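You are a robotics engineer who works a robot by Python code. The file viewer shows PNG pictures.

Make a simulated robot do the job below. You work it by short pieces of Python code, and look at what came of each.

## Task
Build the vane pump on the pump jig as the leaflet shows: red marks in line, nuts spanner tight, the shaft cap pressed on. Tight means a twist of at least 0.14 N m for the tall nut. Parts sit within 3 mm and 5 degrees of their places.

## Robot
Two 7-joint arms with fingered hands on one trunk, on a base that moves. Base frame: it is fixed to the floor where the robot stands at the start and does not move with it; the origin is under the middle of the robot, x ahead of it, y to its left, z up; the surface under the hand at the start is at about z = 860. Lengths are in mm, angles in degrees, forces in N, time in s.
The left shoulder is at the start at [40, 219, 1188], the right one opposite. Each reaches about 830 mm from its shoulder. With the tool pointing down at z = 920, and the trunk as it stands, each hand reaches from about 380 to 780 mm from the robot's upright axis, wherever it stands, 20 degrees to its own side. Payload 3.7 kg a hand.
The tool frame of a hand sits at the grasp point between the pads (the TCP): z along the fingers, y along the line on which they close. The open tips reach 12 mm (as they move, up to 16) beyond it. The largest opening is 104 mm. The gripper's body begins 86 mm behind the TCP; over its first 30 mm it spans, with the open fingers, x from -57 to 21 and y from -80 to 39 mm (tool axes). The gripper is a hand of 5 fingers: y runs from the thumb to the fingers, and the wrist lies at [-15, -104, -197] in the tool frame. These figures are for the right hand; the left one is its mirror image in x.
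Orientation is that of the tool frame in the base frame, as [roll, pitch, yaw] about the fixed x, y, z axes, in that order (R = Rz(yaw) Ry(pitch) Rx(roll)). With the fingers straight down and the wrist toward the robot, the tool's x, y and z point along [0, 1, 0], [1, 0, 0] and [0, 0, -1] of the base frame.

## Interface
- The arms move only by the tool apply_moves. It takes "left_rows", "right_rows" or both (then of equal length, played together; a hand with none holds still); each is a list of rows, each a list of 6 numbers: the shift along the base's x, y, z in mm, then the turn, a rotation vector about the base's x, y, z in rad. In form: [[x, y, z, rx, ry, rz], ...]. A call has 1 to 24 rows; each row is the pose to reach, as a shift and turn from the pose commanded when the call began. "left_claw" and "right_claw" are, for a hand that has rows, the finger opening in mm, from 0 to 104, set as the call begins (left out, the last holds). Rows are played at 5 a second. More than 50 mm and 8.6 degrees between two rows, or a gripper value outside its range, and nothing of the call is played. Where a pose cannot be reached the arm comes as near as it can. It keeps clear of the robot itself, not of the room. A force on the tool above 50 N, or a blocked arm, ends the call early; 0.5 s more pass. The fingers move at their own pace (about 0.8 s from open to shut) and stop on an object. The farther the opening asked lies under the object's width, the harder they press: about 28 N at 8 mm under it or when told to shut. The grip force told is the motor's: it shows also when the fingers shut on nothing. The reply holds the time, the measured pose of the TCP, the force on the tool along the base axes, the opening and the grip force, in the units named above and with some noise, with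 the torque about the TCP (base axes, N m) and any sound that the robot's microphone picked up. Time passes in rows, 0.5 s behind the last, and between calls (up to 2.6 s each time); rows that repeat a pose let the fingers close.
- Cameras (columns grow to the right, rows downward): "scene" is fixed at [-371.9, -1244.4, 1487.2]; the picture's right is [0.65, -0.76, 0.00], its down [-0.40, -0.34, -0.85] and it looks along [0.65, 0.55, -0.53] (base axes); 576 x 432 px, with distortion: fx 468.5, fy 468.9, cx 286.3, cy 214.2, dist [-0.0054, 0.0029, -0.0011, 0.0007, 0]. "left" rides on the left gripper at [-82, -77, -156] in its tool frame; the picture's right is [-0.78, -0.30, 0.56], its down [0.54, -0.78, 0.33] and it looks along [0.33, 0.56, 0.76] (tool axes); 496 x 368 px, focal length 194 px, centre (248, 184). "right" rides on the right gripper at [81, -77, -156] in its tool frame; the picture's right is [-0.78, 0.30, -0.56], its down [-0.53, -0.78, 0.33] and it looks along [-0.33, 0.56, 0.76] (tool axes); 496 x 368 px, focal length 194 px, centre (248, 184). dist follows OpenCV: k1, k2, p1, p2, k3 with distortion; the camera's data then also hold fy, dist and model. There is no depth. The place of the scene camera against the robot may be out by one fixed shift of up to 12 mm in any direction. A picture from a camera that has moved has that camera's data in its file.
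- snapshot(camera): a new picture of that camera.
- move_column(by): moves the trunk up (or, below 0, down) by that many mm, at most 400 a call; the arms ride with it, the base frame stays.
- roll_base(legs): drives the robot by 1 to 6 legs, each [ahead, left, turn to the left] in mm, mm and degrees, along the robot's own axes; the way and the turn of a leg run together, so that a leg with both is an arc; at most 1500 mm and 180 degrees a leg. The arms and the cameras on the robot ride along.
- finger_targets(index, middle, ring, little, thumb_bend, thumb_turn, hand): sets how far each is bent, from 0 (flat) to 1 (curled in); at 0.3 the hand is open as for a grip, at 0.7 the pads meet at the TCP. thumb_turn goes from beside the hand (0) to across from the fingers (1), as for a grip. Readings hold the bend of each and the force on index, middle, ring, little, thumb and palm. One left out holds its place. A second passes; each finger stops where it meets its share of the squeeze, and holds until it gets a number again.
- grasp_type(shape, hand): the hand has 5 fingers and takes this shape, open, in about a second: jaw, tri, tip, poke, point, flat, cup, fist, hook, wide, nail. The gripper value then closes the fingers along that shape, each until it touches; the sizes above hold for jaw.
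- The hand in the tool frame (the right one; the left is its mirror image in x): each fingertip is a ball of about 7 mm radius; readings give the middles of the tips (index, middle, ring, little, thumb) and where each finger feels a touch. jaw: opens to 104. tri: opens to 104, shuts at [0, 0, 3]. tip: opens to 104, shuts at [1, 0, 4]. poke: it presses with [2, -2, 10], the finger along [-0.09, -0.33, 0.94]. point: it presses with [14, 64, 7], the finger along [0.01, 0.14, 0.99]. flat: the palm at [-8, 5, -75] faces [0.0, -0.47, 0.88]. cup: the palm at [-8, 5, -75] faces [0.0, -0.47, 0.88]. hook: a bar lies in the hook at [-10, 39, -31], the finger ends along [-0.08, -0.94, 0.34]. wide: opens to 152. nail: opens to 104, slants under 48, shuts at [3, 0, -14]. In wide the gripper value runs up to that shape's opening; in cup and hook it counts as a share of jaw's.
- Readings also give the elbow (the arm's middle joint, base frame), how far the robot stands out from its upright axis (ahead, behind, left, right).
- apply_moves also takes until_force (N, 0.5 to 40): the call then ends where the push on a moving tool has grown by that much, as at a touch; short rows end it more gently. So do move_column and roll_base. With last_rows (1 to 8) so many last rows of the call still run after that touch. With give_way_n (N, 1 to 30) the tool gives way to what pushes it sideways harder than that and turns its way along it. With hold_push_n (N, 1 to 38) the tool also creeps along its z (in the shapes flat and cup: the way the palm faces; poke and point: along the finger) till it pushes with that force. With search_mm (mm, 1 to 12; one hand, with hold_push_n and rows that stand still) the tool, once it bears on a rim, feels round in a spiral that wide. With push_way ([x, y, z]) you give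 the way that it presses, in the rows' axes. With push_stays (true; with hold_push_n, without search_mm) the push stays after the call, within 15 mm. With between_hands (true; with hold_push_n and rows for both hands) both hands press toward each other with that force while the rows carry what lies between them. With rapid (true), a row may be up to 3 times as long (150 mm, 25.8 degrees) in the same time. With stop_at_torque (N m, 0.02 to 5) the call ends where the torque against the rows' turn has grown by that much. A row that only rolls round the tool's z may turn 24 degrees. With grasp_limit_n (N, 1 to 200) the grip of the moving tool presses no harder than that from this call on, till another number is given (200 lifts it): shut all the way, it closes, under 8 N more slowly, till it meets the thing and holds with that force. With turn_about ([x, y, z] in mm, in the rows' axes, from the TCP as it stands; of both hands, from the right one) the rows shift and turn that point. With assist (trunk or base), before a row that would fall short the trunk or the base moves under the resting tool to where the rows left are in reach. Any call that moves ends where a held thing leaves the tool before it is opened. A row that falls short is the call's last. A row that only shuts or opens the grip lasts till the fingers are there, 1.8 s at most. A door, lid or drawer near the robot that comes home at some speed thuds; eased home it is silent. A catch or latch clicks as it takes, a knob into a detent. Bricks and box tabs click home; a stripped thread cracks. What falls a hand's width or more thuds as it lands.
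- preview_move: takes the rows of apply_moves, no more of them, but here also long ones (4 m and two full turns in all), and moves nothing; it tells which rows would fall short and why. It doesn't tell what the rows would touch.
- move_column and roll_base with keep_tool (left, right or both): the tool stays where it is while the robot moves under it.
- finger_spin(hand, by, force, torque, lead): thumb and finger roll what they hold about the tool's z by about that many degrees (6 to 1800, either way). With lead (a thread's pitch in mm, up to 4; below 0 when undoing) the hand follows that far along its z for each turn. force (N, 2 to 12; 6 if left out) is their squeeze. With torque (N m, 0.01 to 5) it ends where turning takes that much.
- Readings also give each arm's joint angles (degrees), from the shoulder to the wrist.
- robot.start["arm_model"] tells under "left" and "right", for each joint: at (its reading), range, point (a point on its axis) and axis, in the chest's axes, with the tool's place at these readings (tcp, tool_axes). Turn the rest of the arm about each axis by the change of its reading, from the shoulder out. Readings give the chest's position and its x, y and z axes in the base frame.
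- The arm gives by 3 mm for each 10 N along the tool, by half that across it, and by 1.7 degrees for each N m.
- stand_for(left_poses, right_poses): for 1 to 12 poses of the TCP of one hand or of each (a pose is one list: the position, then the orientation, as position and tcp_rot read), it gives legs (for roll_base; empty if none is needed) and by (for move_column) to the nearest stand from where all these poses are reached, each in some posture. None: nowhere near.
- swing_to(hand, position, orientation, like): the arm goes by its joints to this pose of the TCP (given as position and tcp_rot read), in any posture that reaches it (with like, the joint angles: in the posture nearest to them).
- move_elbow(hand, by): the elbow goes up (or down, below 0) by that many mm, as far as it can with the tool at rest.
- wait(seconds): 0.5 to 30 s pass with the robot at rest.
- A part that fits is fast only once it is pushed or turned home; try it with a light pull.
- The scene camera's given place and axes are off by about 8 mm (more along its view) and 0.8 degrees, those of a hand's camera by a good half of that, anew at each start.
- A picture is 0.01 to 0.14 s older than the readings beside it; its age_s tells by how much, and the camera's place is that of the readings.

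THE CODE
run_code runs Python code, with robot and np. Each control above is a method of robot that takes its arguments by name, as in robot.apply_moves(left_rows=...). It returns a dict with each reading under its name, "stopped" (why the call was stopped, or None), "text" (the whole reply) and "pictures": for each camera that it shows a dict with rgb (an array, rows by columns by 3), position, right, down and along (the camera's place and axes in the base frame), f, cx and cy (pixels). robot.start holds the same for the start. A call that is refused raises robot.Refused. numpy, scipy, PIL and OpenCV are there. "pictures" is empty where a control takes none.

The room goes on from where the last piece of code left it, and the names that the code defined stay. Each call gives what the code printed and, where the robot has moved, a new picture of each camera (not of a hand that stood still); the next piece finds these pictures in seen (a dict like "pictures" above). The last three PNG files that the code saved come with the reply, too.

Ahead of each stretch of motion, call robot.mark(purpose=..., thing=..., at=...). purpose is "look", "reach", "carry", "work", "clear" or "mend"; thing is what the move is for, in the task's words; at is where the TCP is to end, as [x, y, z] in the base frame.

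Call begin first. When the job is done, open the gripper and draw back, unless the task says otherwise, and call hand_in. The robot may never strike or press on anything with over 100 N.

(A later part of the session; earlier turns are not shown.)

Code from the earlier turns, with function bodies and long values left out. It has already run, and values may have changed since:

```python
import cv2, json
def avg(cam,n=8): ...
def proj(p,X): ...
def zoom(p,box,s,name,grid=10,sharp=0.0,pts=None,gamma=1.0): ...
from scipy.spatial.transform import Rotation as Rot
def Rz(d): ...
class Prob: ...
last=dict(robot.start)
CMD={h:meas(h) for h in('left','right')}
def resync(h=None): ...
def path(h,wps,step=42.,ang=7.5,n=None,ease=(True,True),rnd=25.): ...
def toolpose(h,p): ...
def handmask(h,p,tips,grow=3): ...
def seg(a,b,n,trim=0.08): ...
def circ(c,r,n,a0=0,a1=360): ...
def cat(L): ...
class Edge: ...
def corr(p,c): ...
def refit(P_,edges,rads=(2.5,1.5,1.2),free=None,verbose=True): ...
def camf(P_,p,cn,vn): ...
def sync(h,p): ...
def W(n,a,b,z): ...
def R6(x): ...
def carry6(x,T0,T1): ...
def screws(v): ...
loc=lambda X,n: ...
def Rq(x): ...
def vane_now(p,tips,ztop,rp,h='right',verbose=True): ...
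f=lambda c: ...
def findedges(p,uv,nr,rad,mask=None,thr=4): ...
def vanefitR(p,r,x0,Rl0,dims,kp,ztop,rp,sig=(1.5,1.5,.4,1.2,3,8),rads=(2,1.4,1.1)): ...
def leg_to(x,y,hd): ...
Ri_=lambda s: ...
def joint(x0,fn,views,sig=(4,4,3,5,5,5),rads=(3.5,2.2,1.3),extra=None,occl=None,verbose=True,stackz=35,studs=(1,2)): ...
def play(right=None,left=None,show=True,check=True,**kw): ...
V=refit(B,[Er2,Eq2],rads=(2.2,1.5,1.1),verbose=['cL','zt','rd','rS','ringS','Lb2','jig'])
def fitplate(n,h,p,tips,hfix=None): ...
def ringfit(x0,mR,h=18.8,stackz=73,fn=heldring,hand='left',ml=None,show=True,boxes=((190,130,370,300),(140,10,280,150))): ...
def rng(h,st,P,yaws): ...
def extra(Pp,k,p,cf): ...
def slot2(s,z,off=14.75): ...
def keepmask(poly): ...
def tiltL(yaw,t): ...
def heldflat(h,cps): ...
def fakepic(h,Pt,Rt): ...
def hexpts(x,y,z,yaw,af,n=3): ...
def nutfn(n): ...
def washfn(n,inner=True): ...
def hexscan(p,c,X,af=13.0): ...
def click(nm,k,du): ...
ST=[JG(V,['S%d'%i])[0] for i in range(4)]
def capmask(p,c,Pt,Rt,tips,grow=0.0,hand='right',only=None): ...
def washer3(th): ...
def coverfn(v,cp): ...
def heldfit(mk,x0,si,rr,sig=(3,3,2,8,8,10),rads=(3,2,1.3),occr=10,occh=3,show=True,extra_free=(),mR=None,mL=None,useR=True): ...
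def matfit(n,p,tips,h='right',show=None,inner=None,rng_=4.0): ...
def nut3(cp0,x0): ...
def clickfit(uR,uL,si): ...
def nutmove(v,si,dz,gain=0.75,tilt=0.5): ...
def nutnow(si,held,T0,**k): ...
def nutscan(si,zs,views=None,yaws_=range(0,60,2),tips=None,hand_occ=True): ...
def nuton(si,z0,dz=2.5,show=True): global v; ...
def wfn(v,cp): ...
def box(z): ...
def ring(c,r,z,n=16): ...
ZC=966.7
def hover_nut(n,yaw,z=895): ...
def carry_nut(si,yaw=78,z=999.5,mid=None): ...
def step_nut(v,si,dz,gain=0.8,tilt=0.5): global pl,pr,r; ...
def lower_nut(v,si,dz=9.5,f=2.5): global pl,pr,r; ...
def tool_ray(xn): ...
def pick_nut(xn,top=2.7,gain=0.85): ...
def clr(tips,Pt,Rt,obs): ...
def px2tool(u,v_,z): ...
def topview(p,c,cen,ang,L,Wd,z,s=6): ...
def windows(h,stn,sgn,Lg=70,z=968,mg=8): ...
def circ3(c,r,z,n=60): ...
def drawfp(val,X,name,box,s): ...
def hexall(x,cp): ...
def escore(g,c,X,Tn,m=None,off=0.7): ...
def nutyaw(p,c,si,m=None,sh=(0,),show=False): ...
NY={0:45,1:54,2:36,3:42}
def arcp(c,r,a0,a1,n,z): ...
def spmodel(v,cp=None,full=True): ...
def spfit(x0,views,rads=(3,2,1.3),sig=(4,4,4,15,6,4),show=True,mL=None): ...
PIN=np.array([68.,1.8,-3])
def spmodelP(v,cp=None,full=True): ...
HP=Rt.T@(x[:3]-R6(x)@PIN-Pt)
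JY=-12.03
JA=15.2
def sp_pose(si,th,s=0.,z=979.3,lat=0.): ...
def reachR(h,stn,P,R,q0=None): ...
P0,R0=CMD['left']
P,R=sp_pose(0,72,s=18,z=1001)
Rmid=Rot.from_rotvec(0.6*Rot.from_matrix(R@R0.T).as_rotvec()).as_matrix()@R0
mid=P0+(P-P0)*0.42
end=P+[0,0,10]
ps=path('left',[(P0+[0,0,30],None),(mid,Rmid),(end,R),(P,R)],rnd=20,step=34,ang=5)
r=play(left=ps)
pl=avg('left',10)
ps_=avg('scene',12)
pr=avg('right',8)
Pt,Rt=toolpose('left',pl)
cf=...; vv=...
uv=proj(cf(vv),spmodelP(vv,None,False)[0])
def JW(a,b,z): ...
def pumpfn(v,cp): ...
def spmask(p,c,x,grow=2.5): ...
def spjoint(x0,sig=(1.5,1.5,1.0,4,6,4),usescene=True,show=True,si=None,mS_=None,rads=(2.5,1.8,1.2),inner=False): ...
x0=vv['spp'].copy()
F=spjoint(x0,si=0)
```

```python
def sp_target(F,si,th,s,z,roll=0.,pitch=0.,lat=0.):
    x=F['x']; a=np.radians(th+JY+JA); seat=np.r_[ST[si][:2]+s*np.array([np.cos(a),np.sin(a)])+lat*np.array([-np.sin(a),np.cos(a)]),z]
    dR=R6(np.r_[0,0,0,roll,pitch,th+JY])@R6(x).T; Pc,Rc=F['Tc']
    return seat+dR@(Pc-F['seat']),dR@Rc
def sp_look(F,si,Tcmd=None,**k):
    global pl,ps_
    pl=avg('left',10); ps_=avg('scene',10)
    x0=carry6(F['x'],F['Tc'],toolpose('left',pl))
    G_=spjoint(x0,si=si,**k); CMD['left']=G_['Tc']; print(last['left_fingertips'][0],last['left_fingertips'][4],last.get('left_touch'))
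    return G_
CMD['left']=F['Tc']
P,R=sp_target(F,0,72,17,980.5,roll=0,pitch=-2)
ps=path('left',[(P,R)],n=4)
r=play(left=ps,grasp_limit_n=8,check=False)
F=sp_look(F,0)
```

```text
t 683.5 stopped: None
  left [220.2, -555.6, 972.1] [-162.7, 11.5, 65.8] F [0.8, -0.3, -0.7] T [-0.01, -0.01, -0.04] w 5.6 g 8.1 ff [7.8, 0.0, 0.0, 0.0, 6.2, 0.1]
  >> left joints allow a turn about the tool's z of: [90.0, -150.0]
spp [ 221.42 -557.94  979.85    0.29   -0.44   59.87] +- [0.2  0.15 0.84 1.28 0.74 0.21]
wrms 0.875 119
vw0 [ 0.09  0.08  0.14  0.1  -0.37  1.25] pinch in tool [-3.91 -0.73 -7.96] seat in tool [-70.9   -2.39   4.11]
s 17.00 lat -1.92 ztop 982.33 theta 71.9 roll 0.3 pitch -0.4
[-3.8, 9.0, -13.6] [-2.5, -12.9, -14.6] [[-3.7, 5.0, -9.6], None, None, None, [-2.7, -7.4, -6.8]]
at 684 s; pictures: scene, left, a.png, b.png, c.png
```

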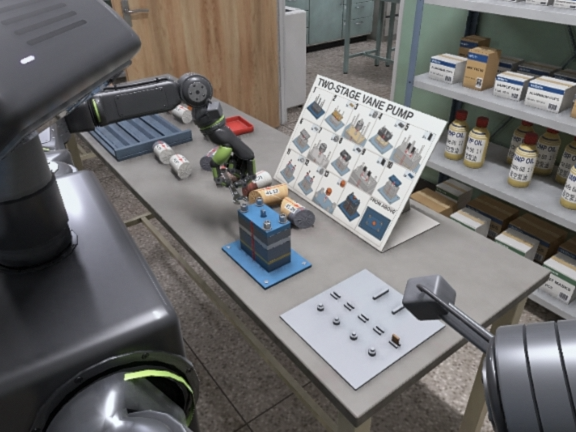

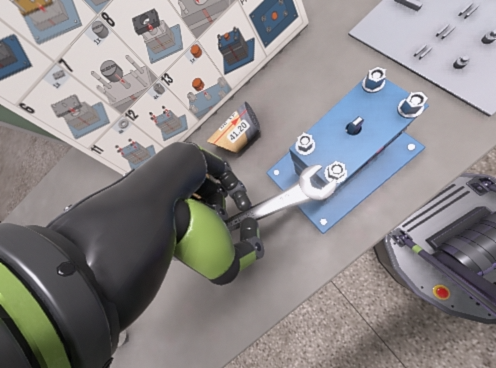

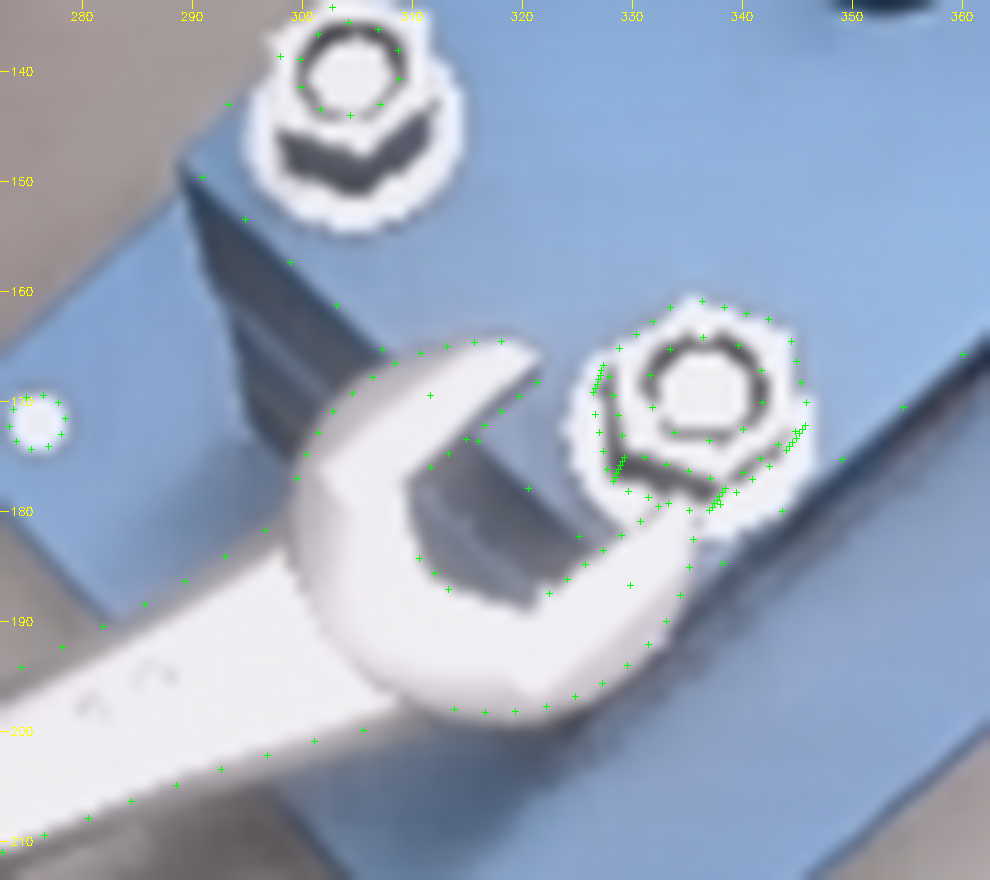

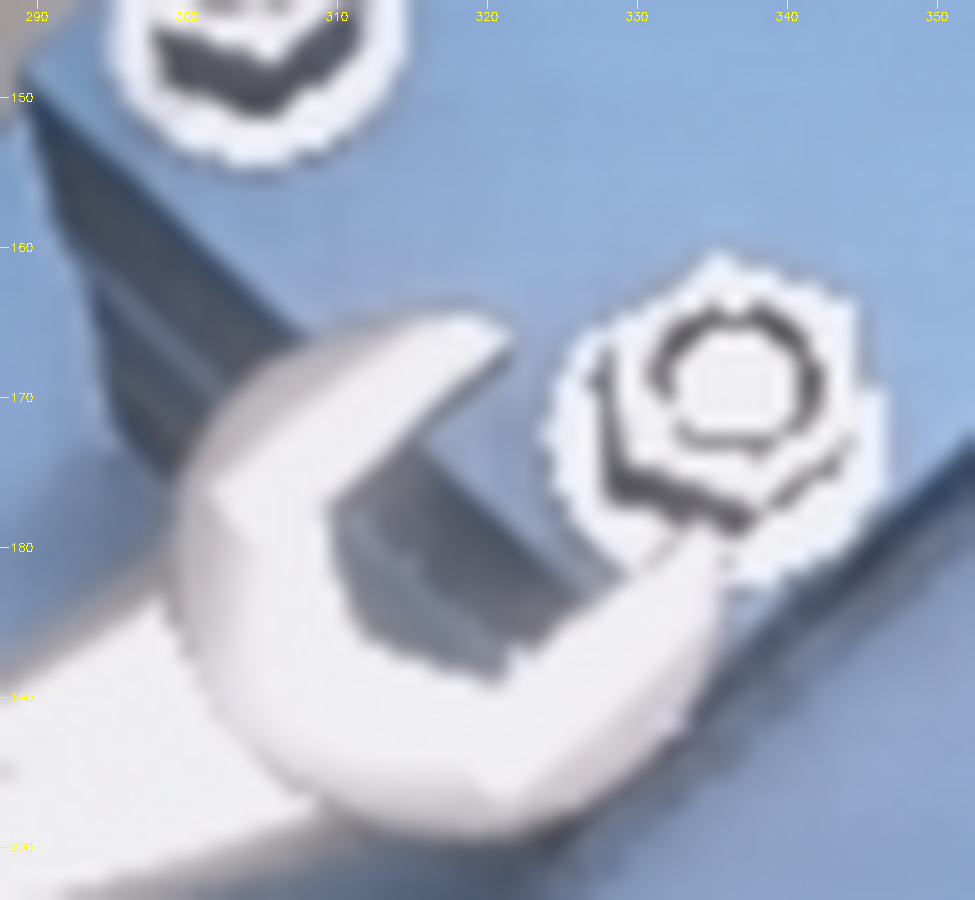

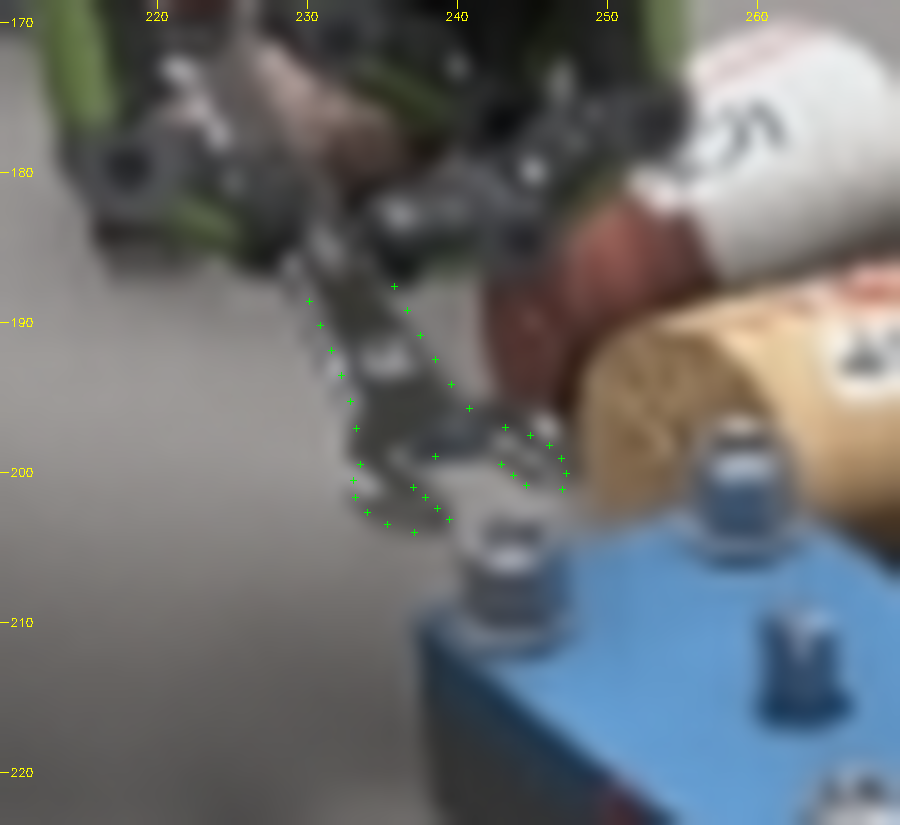

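```python
P,R=sp_target(F,0,72,16,978.3,roll=F['x'][3],pitch=F['x'][4],lat=-0.35)
r=play(left=path('left',[(P,R)],n=2),check=False)
F=sp_look(F,0)
```

```text
t 684.1 stopped: None
  left [217.9, -556.3, 970.0] [-162.7, 11.5, 65.8] F [-0.7, -0.3, -0.3] T [0.01, -0.02, -0.01] w 5.6 g 8.1 ff [7.6, 0.0, 0.0, 0.0, 6.3, 0.0]
  >> left joints allow a turn about the tool's z of: [90.0, -150.0]
spp [ 218.87 -557.49  976.      1.99    0.24   59.83] +- [0.2  0.15 0.83 1.2  0.74 0.21]
wrms 0.844 116
vw0 [ 0.05  0.04  0.02 -0.1  -0.19  0.63] pinch in tool [-3.86 -0.79 -8.14] seat in tool [-70.96  -2.67   3.29]
s 16.80 lat 0.62 ztop 979.21 theta 71.9 roll 2.0 pitch 0.2
[-3.8, 9.0, -13.6] [-2.5, -12.9, -14.6] [[-5.0, 4.6, -9.3], None, None, None, [-3.4, -7.7, -7.1]]
at 684 s; pictures: scene, left, a.png, b.png, c.png
```

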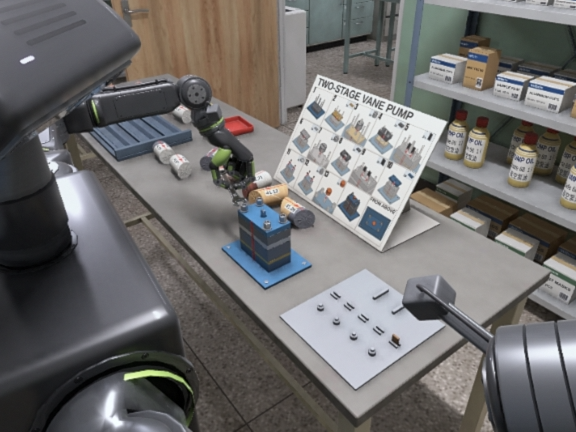

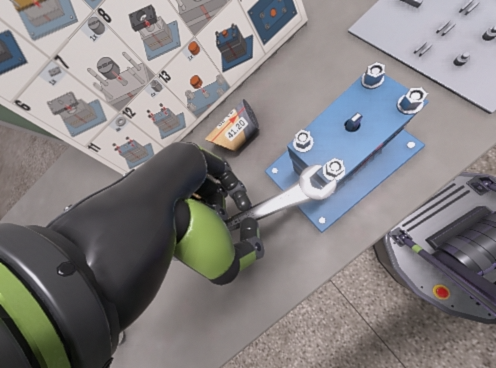

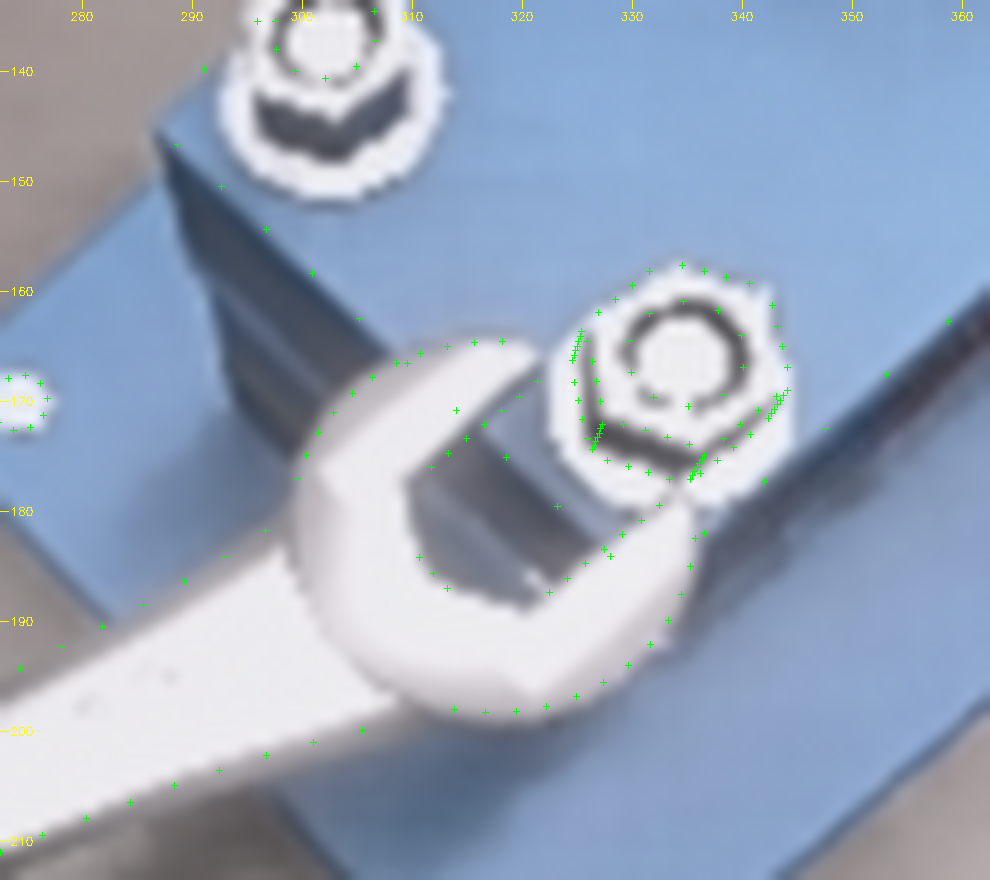

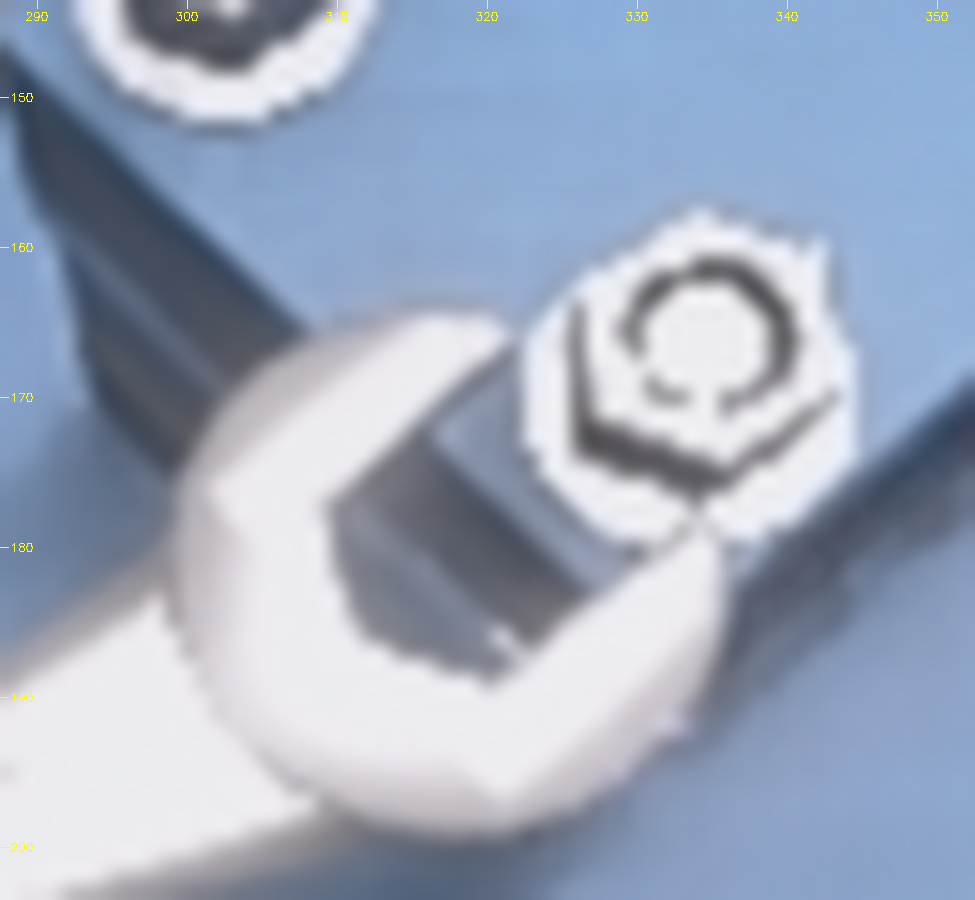

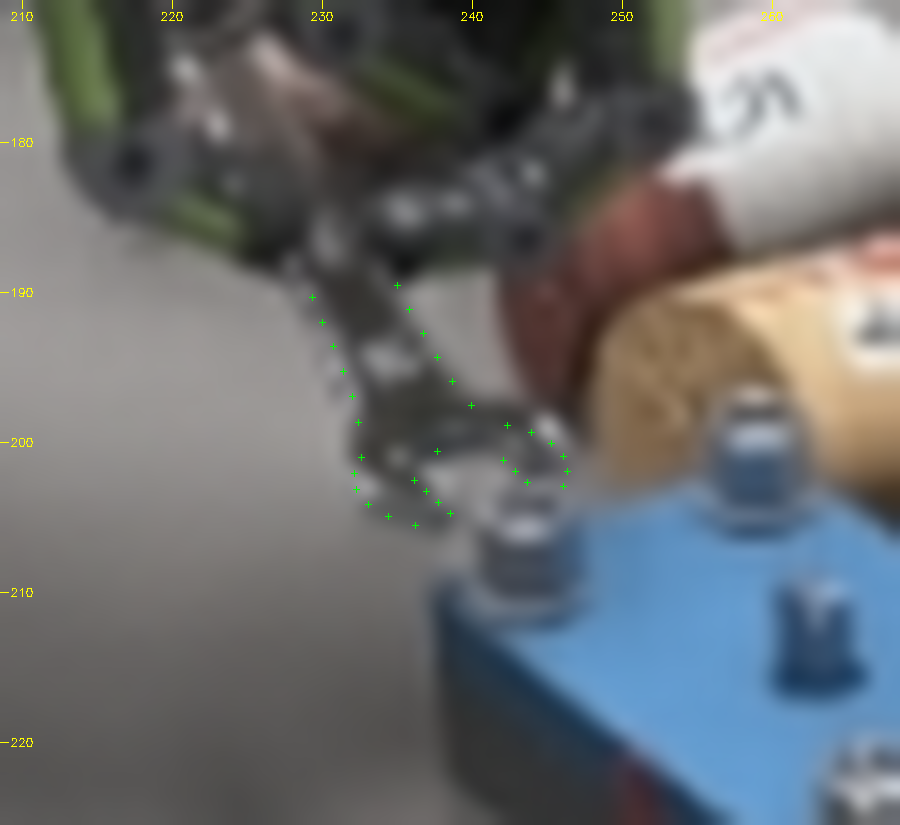

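```python
def sp_slide(F,si,s_list,lat,f=2.5,dz=0.):
    x=F['x']; th=x[5]-JY
    ps=[sp_target(F,si,th,s,F['seat'][2]+dz,roll=x[3],pitch=x[4],lat=lat) for s in s_list]
    return play(left=ps,check=False,until_force=f)
robot.mark(purpose='work',thing='tall nut (with the spanner)',at=[float(x) for x in sp_pose(0,40)[0]])
r=sp_slide(F,0,[15,12.5,10,7,4,1.5,0],0.15)
F=sp_look(F,0,inner=True)
```

```text
t 685.4 stopped: stopped in row 4 (left hand): the force on the tool changed by as much as was asked; the commanded pose now lies on the row's line, as far along as the tool got
  left [218.3, -559.2, 968.9] [-162.7, 11.5, 65.8] F [0.0, 1.0, -0.6] T [0.01, -0.01, -0.01] w 5.2 g 8.9 ff [9.2, 0.0, 0.1, 0.0, 7.6, 0.0]
  >> left joints allow a turn about the tool's z of: [90.0, -150.0] | stopped in row 4 (left hand): the force on the tool changed by as much as was asked; the commanded pose now lies on the row's line, as far along as the tool got
spp [ 219.57 -561.79  976.12    2.33    1.39   58.7 ] +- [0.2  0.17 0.84 1.16 0.76 0.23]
wrms 0.885 115
vw0 [ 0.   -0.05  0.09 -0.93  0.07  0.69] pinch in tool [-3.21 -0.64 -8.5 ] seat in tool [-70.41  -4.06   1.94]
s 13.21 lat 0.33 ztop 980.69 theta 70.7 roll 2.3 pitch 1.4
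[-3.8, 9.0, -13.6] [-2.2, -13.2, -14.1] [[-4.8, 3.5, -11.7], None, None, None, [-4.4, -8.1, -6.7]]
at 685 s; pictures: scene, left, a.png, b.png, c.png
```

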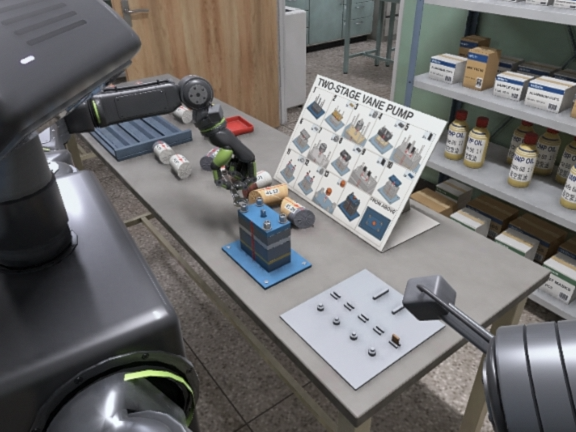

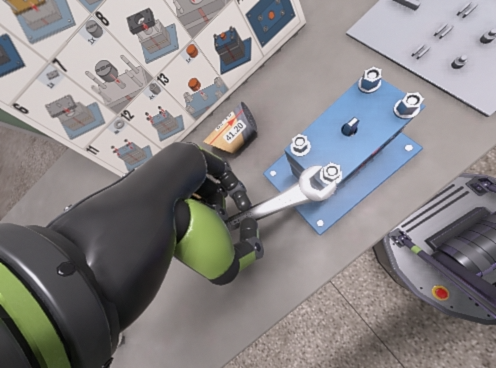

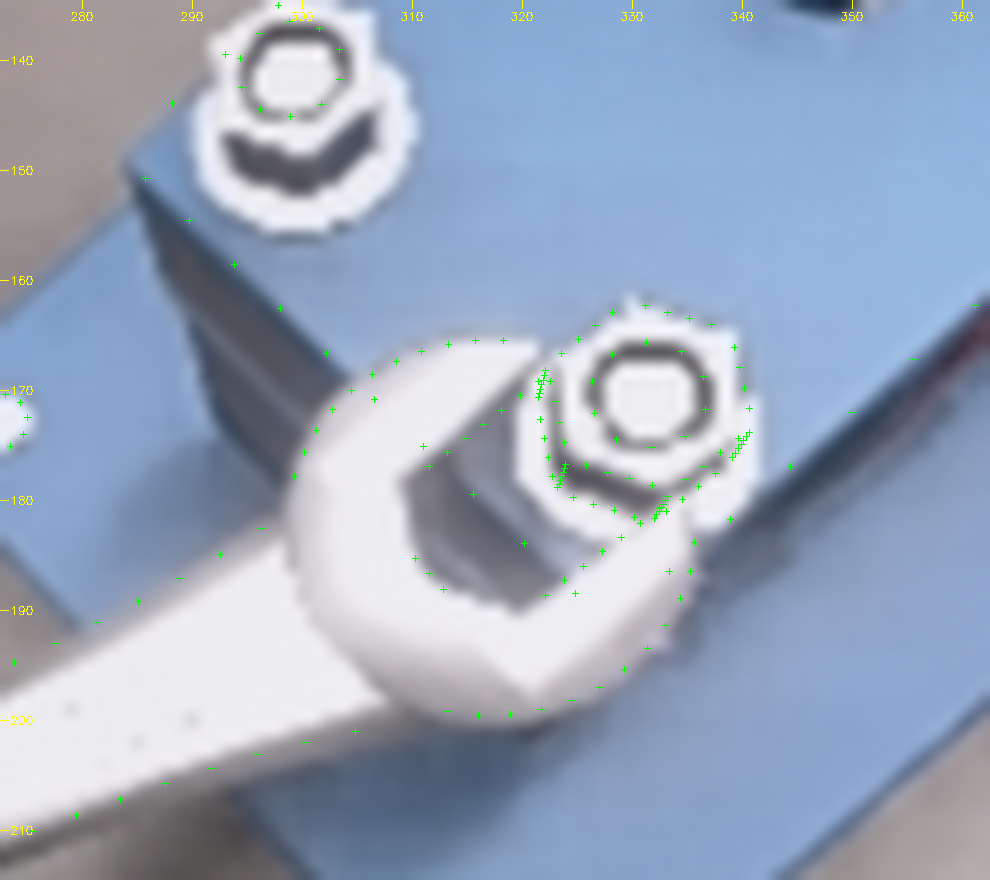

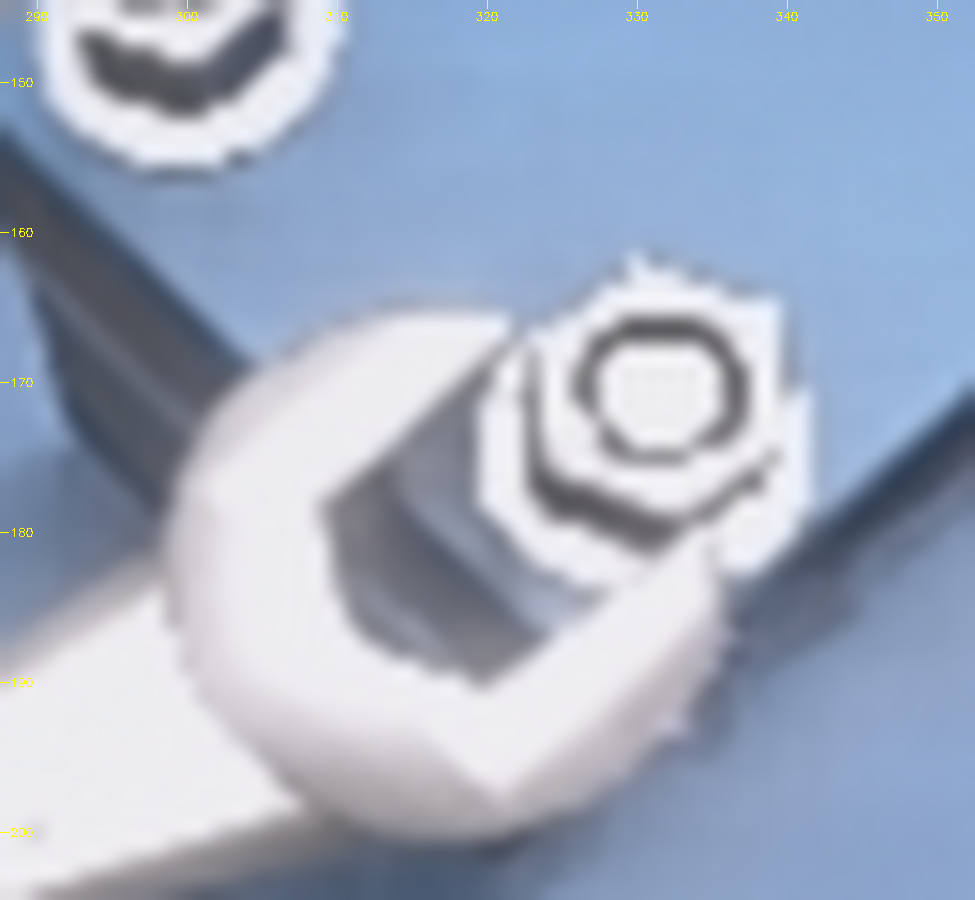

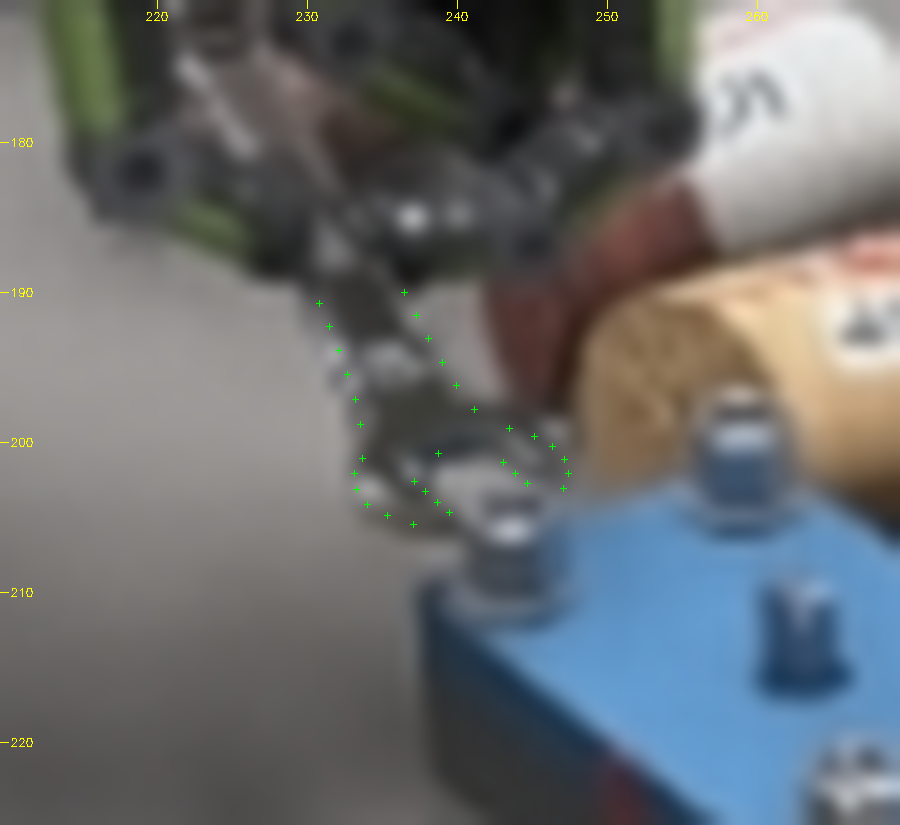

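```python
x=F['x']; z=F['seat'][2]-1.0
ps=[sp_target(F,0,72.5,s,z,roll=x[3],pitch=x[4],lat=l) for s,l in [(13.7,-0.9),(13,-1.2),(11.5,-1.0),(9.5,-0.7),(7,-0.4),(4,0),(1.5,0),(0,0)]]
r=play(left=ps,check=False,until_force=3)
F=sp_look(F,0,inner=True)
```

```text
t 687.0 stopped: stopped in row 5 (left hand): the force on the tool changed by as much as was asked; the commanded pose now lies on the row's line, as far along as the tool got
  left [216.6, -560.0, 967.4] [-162.7, 11.6, 67.5] F [0.0, 0.7, -0.5] T [-0.01, 0.03, -0.01] w 5.6 g 8.3 ff [9.6, 0.1, 0.0, 0.0, 7.7, 0.0]
  >> left joints allow a turn about the tool's z of: [100.0, -150.0] | stopped in row 5 (left hand): the force on the tool changed by as much as was asked; the commanded pose now lies on the row's line, as far along as the tool got
spp [ 218.17 -562.47  975.62    0.1     1.5    59.71] +- [0.19 0.16 0.82 1.28 0.73 0.21]
wrms 0.874 119
vw0 [ 0.15 -0.04  0.02  0.06 -0.6   1.26] pinch in tool [-2.88 -0.77 -8.96] seat in tool [-69.97  -5.27   1.74]
s 11.95 lat 0.25 ztop 980.40 theta 71.7 roll 0.1 pitch 1.5
[-3.8, 9.0, -13.6] [-2.2, -13.2, -14.1] [[-3.1, 2.9, -11.2], None, None, None, [-3.7, -8.7, -6.4]]
at 687 s; pictures: scene, a.png, b.png, c.png
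```

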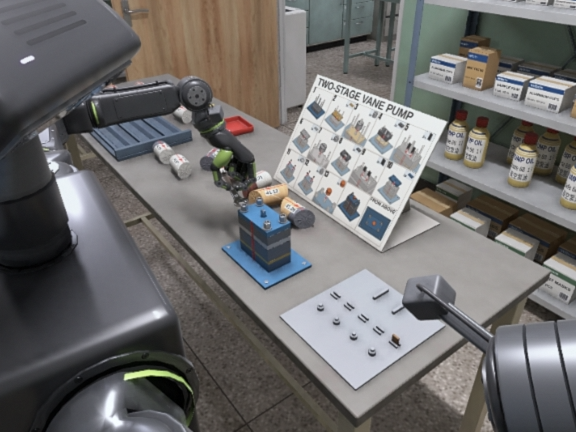

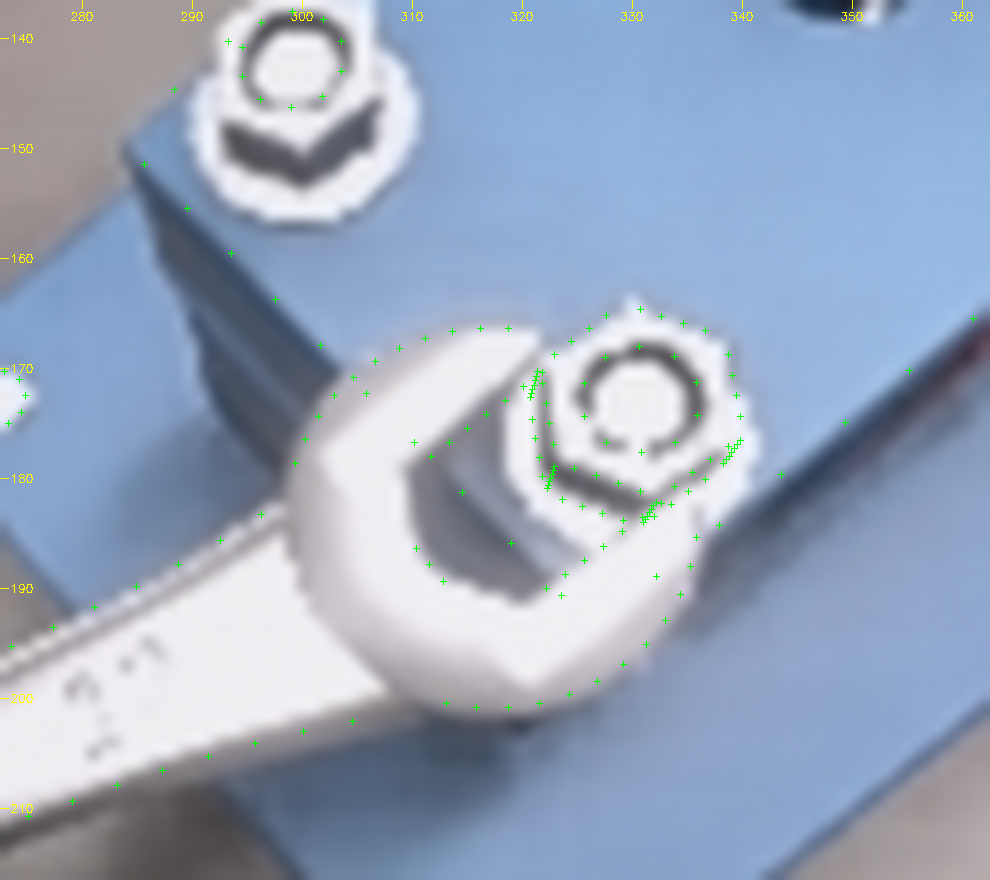

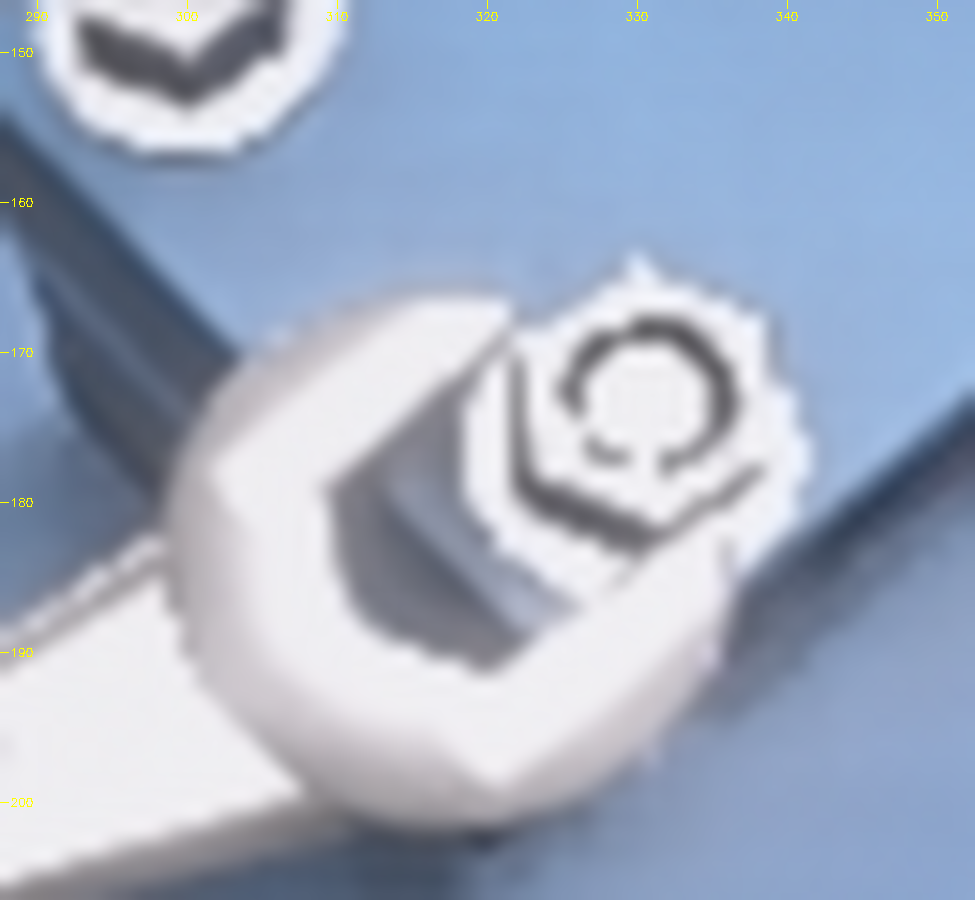

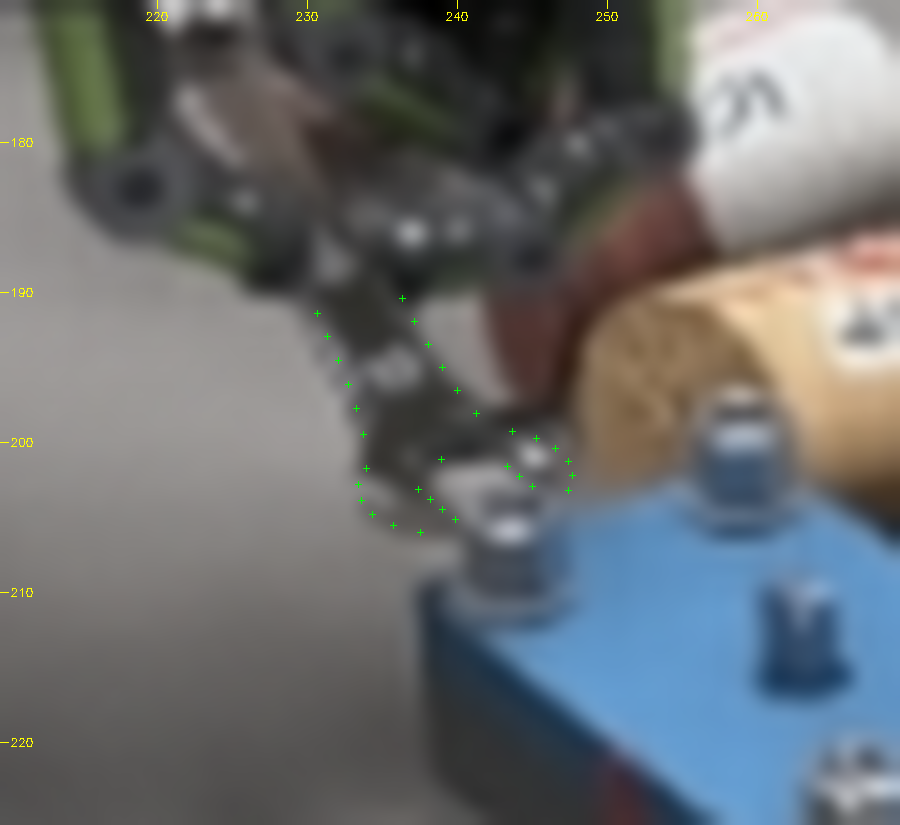

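```python
x=F['x']; z=F['seat'][2]-0.7
ps=[sp_target(F,0,72,s,z,roll=x[3]+dr,pitch=x[4],lat=0.1) for s,dr in [(11.8,-2),(11,-4),(10,-5),(8.5,-4),(6.5,-3.5),(4,-3.5),(1.5,-3.5),(0,-3.5)]]
r=play(left=ps,check=False,until_force=4)
F=sp_look(F,0,inner=True)
```

```text
t 688.8 stopped: stopped in row 6 (left hand): the force on the tool changed by as much as was asked; the commanded pose now lies on the row's line, as far along as the tool got
  left [216.8, -564.5, 967.9] [-166.4, 12.4, 67.2] F [1.5, -0.9, -0.6] T [0.03, -0.01, -0.02] w 6.1 g 7.5 ff [10.1, 0.0, 0.0, 0.0, 7.8, 0.1]
  >> left joints allow a turn about the tool's z of: [100.0, -170.0] | stopped in row 6 (left hand): the force on the tool changed by as much as was asked; the commanded pose now lies on the row's line, as far along as the tool got
spp [ 217.46 -565.28  975.2    -7.23    3.02   60.07] +- [0.22 0.19 0.85 1.46 0.75 0.22]
wrms 0.798 108
vw0 [ 0.04 -0.02  0.01  0.08 -0.68  0.47] pinch in tool [-2.41 -0.8  -8.24] seat in tool [-69.67  -5.95   1.01]
s 9.27 lat 0.29 ztop 981.97 theta 72.1 roll -7.2 pitch 3.0
[-3.3, 10.5, -12.9] [-3.0, -12.7, -14.7] [[-2.8, 5.1, -10.3], None, None, None, [-3.5, -7.5, -6.8]]
at 689 s; pictures: scene, left, a.png, b.png, c.png
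```

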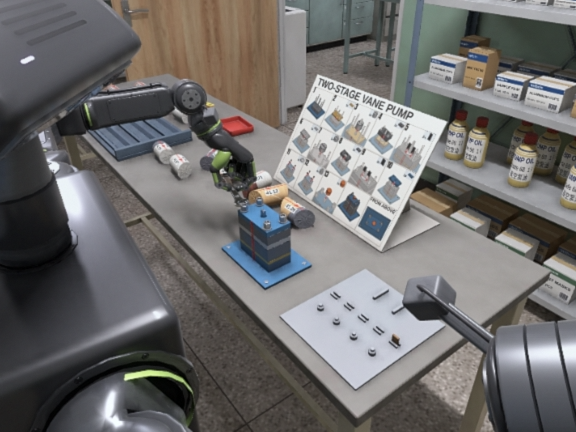

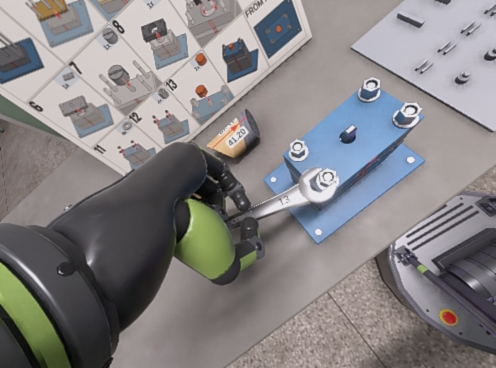

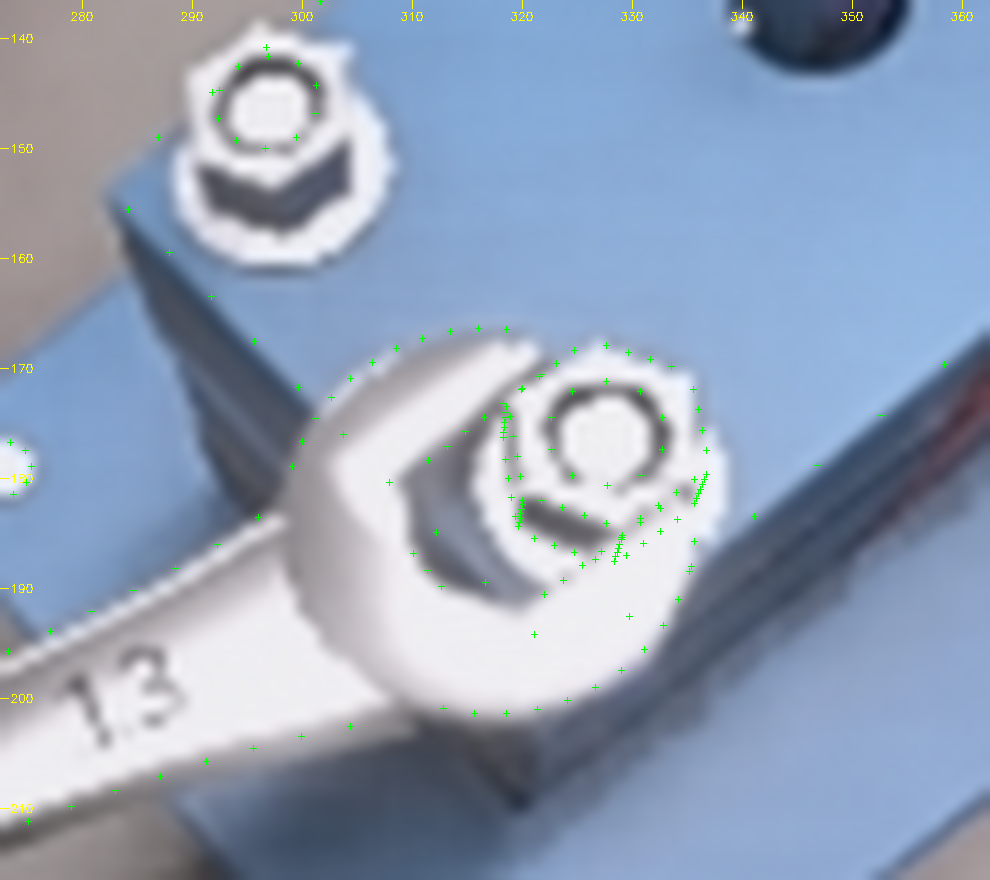

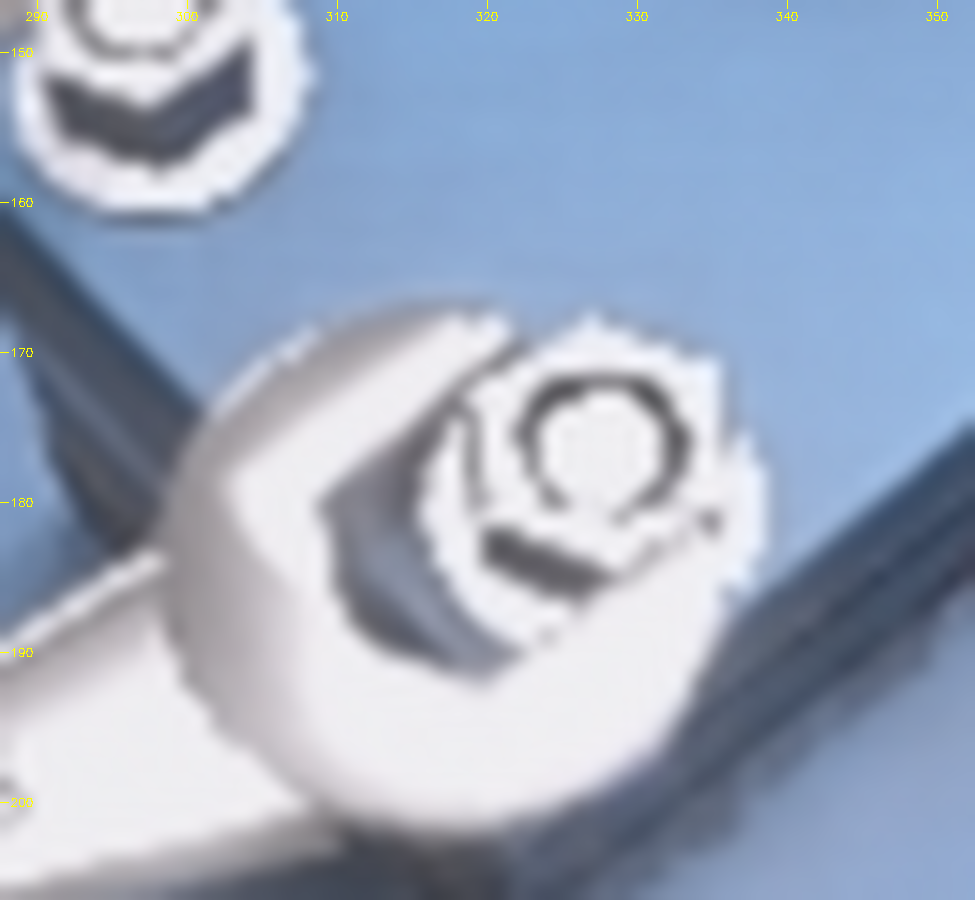

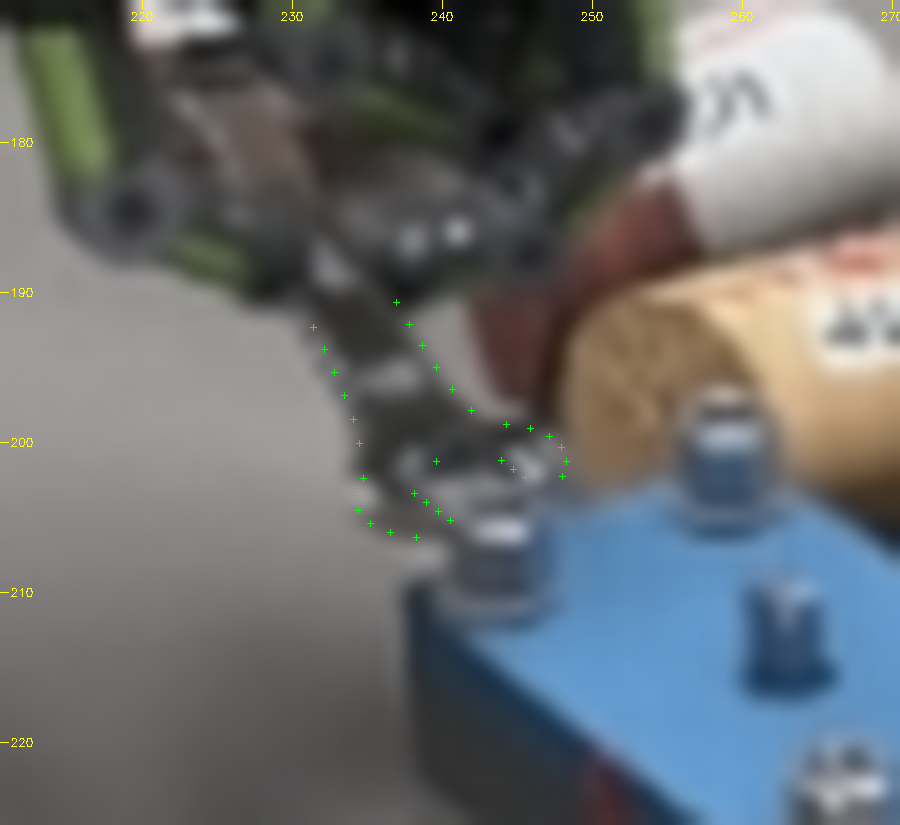

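```python
s1=robot.snapshot(camera='left'); print(s1.keys()); print(s1['text'][:600])
print([k for k in dir(robot) if not k.startswith('_')])
```

```text
dict_keys(['stopped', 'text', 'taken', 'pictures'])
taken
['Refused', 'start']
at 689 s; pictures: none, as the robot has not moved
```

```python
def sp_turn(F,si,steps,base=None):
    Pc,Rc=base or F['Tc']; a=np.radians(F['x'][5]+JA); u=np.array([np.cos(a),np.sin(a),0]); o=np.r_[ST[si][:2],0]; out=[]
    for dth,ds,dz in steps:
        Q=Rz(dth); out.append((o+Q@(Pc+u*ds-o)+[0,0,dz],Q@Rc))
    return out
def torque(r,si,show=True):
    Fm=np.array(r.get('left_mean force') or r['left_ft_force']); T=np.array(r['left_wrist_torque']); P=np.array(r['left_position']); d=(P-ST[si])/1000
    e=d[:2]/np.linalg.norm(d[:2]); Mf=d[0]*Fm[1]-d[1]*Fm[0]
    if show: print('F',Fm,'radial %.2f tang %.2f  M from force %.3f  Tz %.3f  sum %.3f'%(Fm[:2]@e,e[0]*Fm[1]-e[1]*Fm[0],Mf,T[2],Mf+T[2]),'fingers',r['left_finger forces'][0],r['left_finger forces'][4])
    return Mf,T[2]
ps=sp_turn(F,0,[(-1,-1.5,0.8),(-2.5,-3,1.6),(-4.5,-3.5,2),(-7,-3.5,2),(-10,-3.5,2),(-10,-3.5,2),(-10,-3.5,2),(-10,-3.5,2)])
r=play(left=ps,check=False,until_force=6); torque(r,0)
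F=sp_look(F,0,inner=True,sig=(2,2,1,4,6,6))
```

```text
t 690.5 stopped: None
  left [225.3, -571.8, 968.4] [-166.1, 11.9, 57.2] F [-1.5, 0.3, -0.4] T [0.03, -0.03, -0.01] w 6.1 g 7.5 ff [9.7, 0.0, 0.1, 0.1, 7.4, 0.1]
  >> left joints allow a turn about the tool's z of: [90.0, -170.0]
F [-1.35 -0.2  -1.12] radial -0.93 tang 1.00  M from force 0.075  Tz -0.010  sum 0.065 fingers 9.7 7.4
spp [ 225.33 -575.11  977.4    -1.03   -0.07   51.55] +- [0.2  0.18 0.87 1.3  0.78 0.23]
wrms 0.857 114
vw0 [ 0.01 -0.01  0.08 -0.09 -0.55  0.84] pinch in tool [-2.69 -0.85 -8.43] seat in tool [-69.7   -3.03   3.42]
s 4.53 lat -0.01 ztop 980.35 theta 63.6 roll -1.0 pitch -0.1
[-3.3, 10.5, -12.9] [-4.4, -12.6, -13.8] [[-1.4, 5.5, -9.9], None, None, None, [-3.7, -8.1, -7.7]]
at 691 s; pictures: scene, left, a.png, b.png, c.png
```

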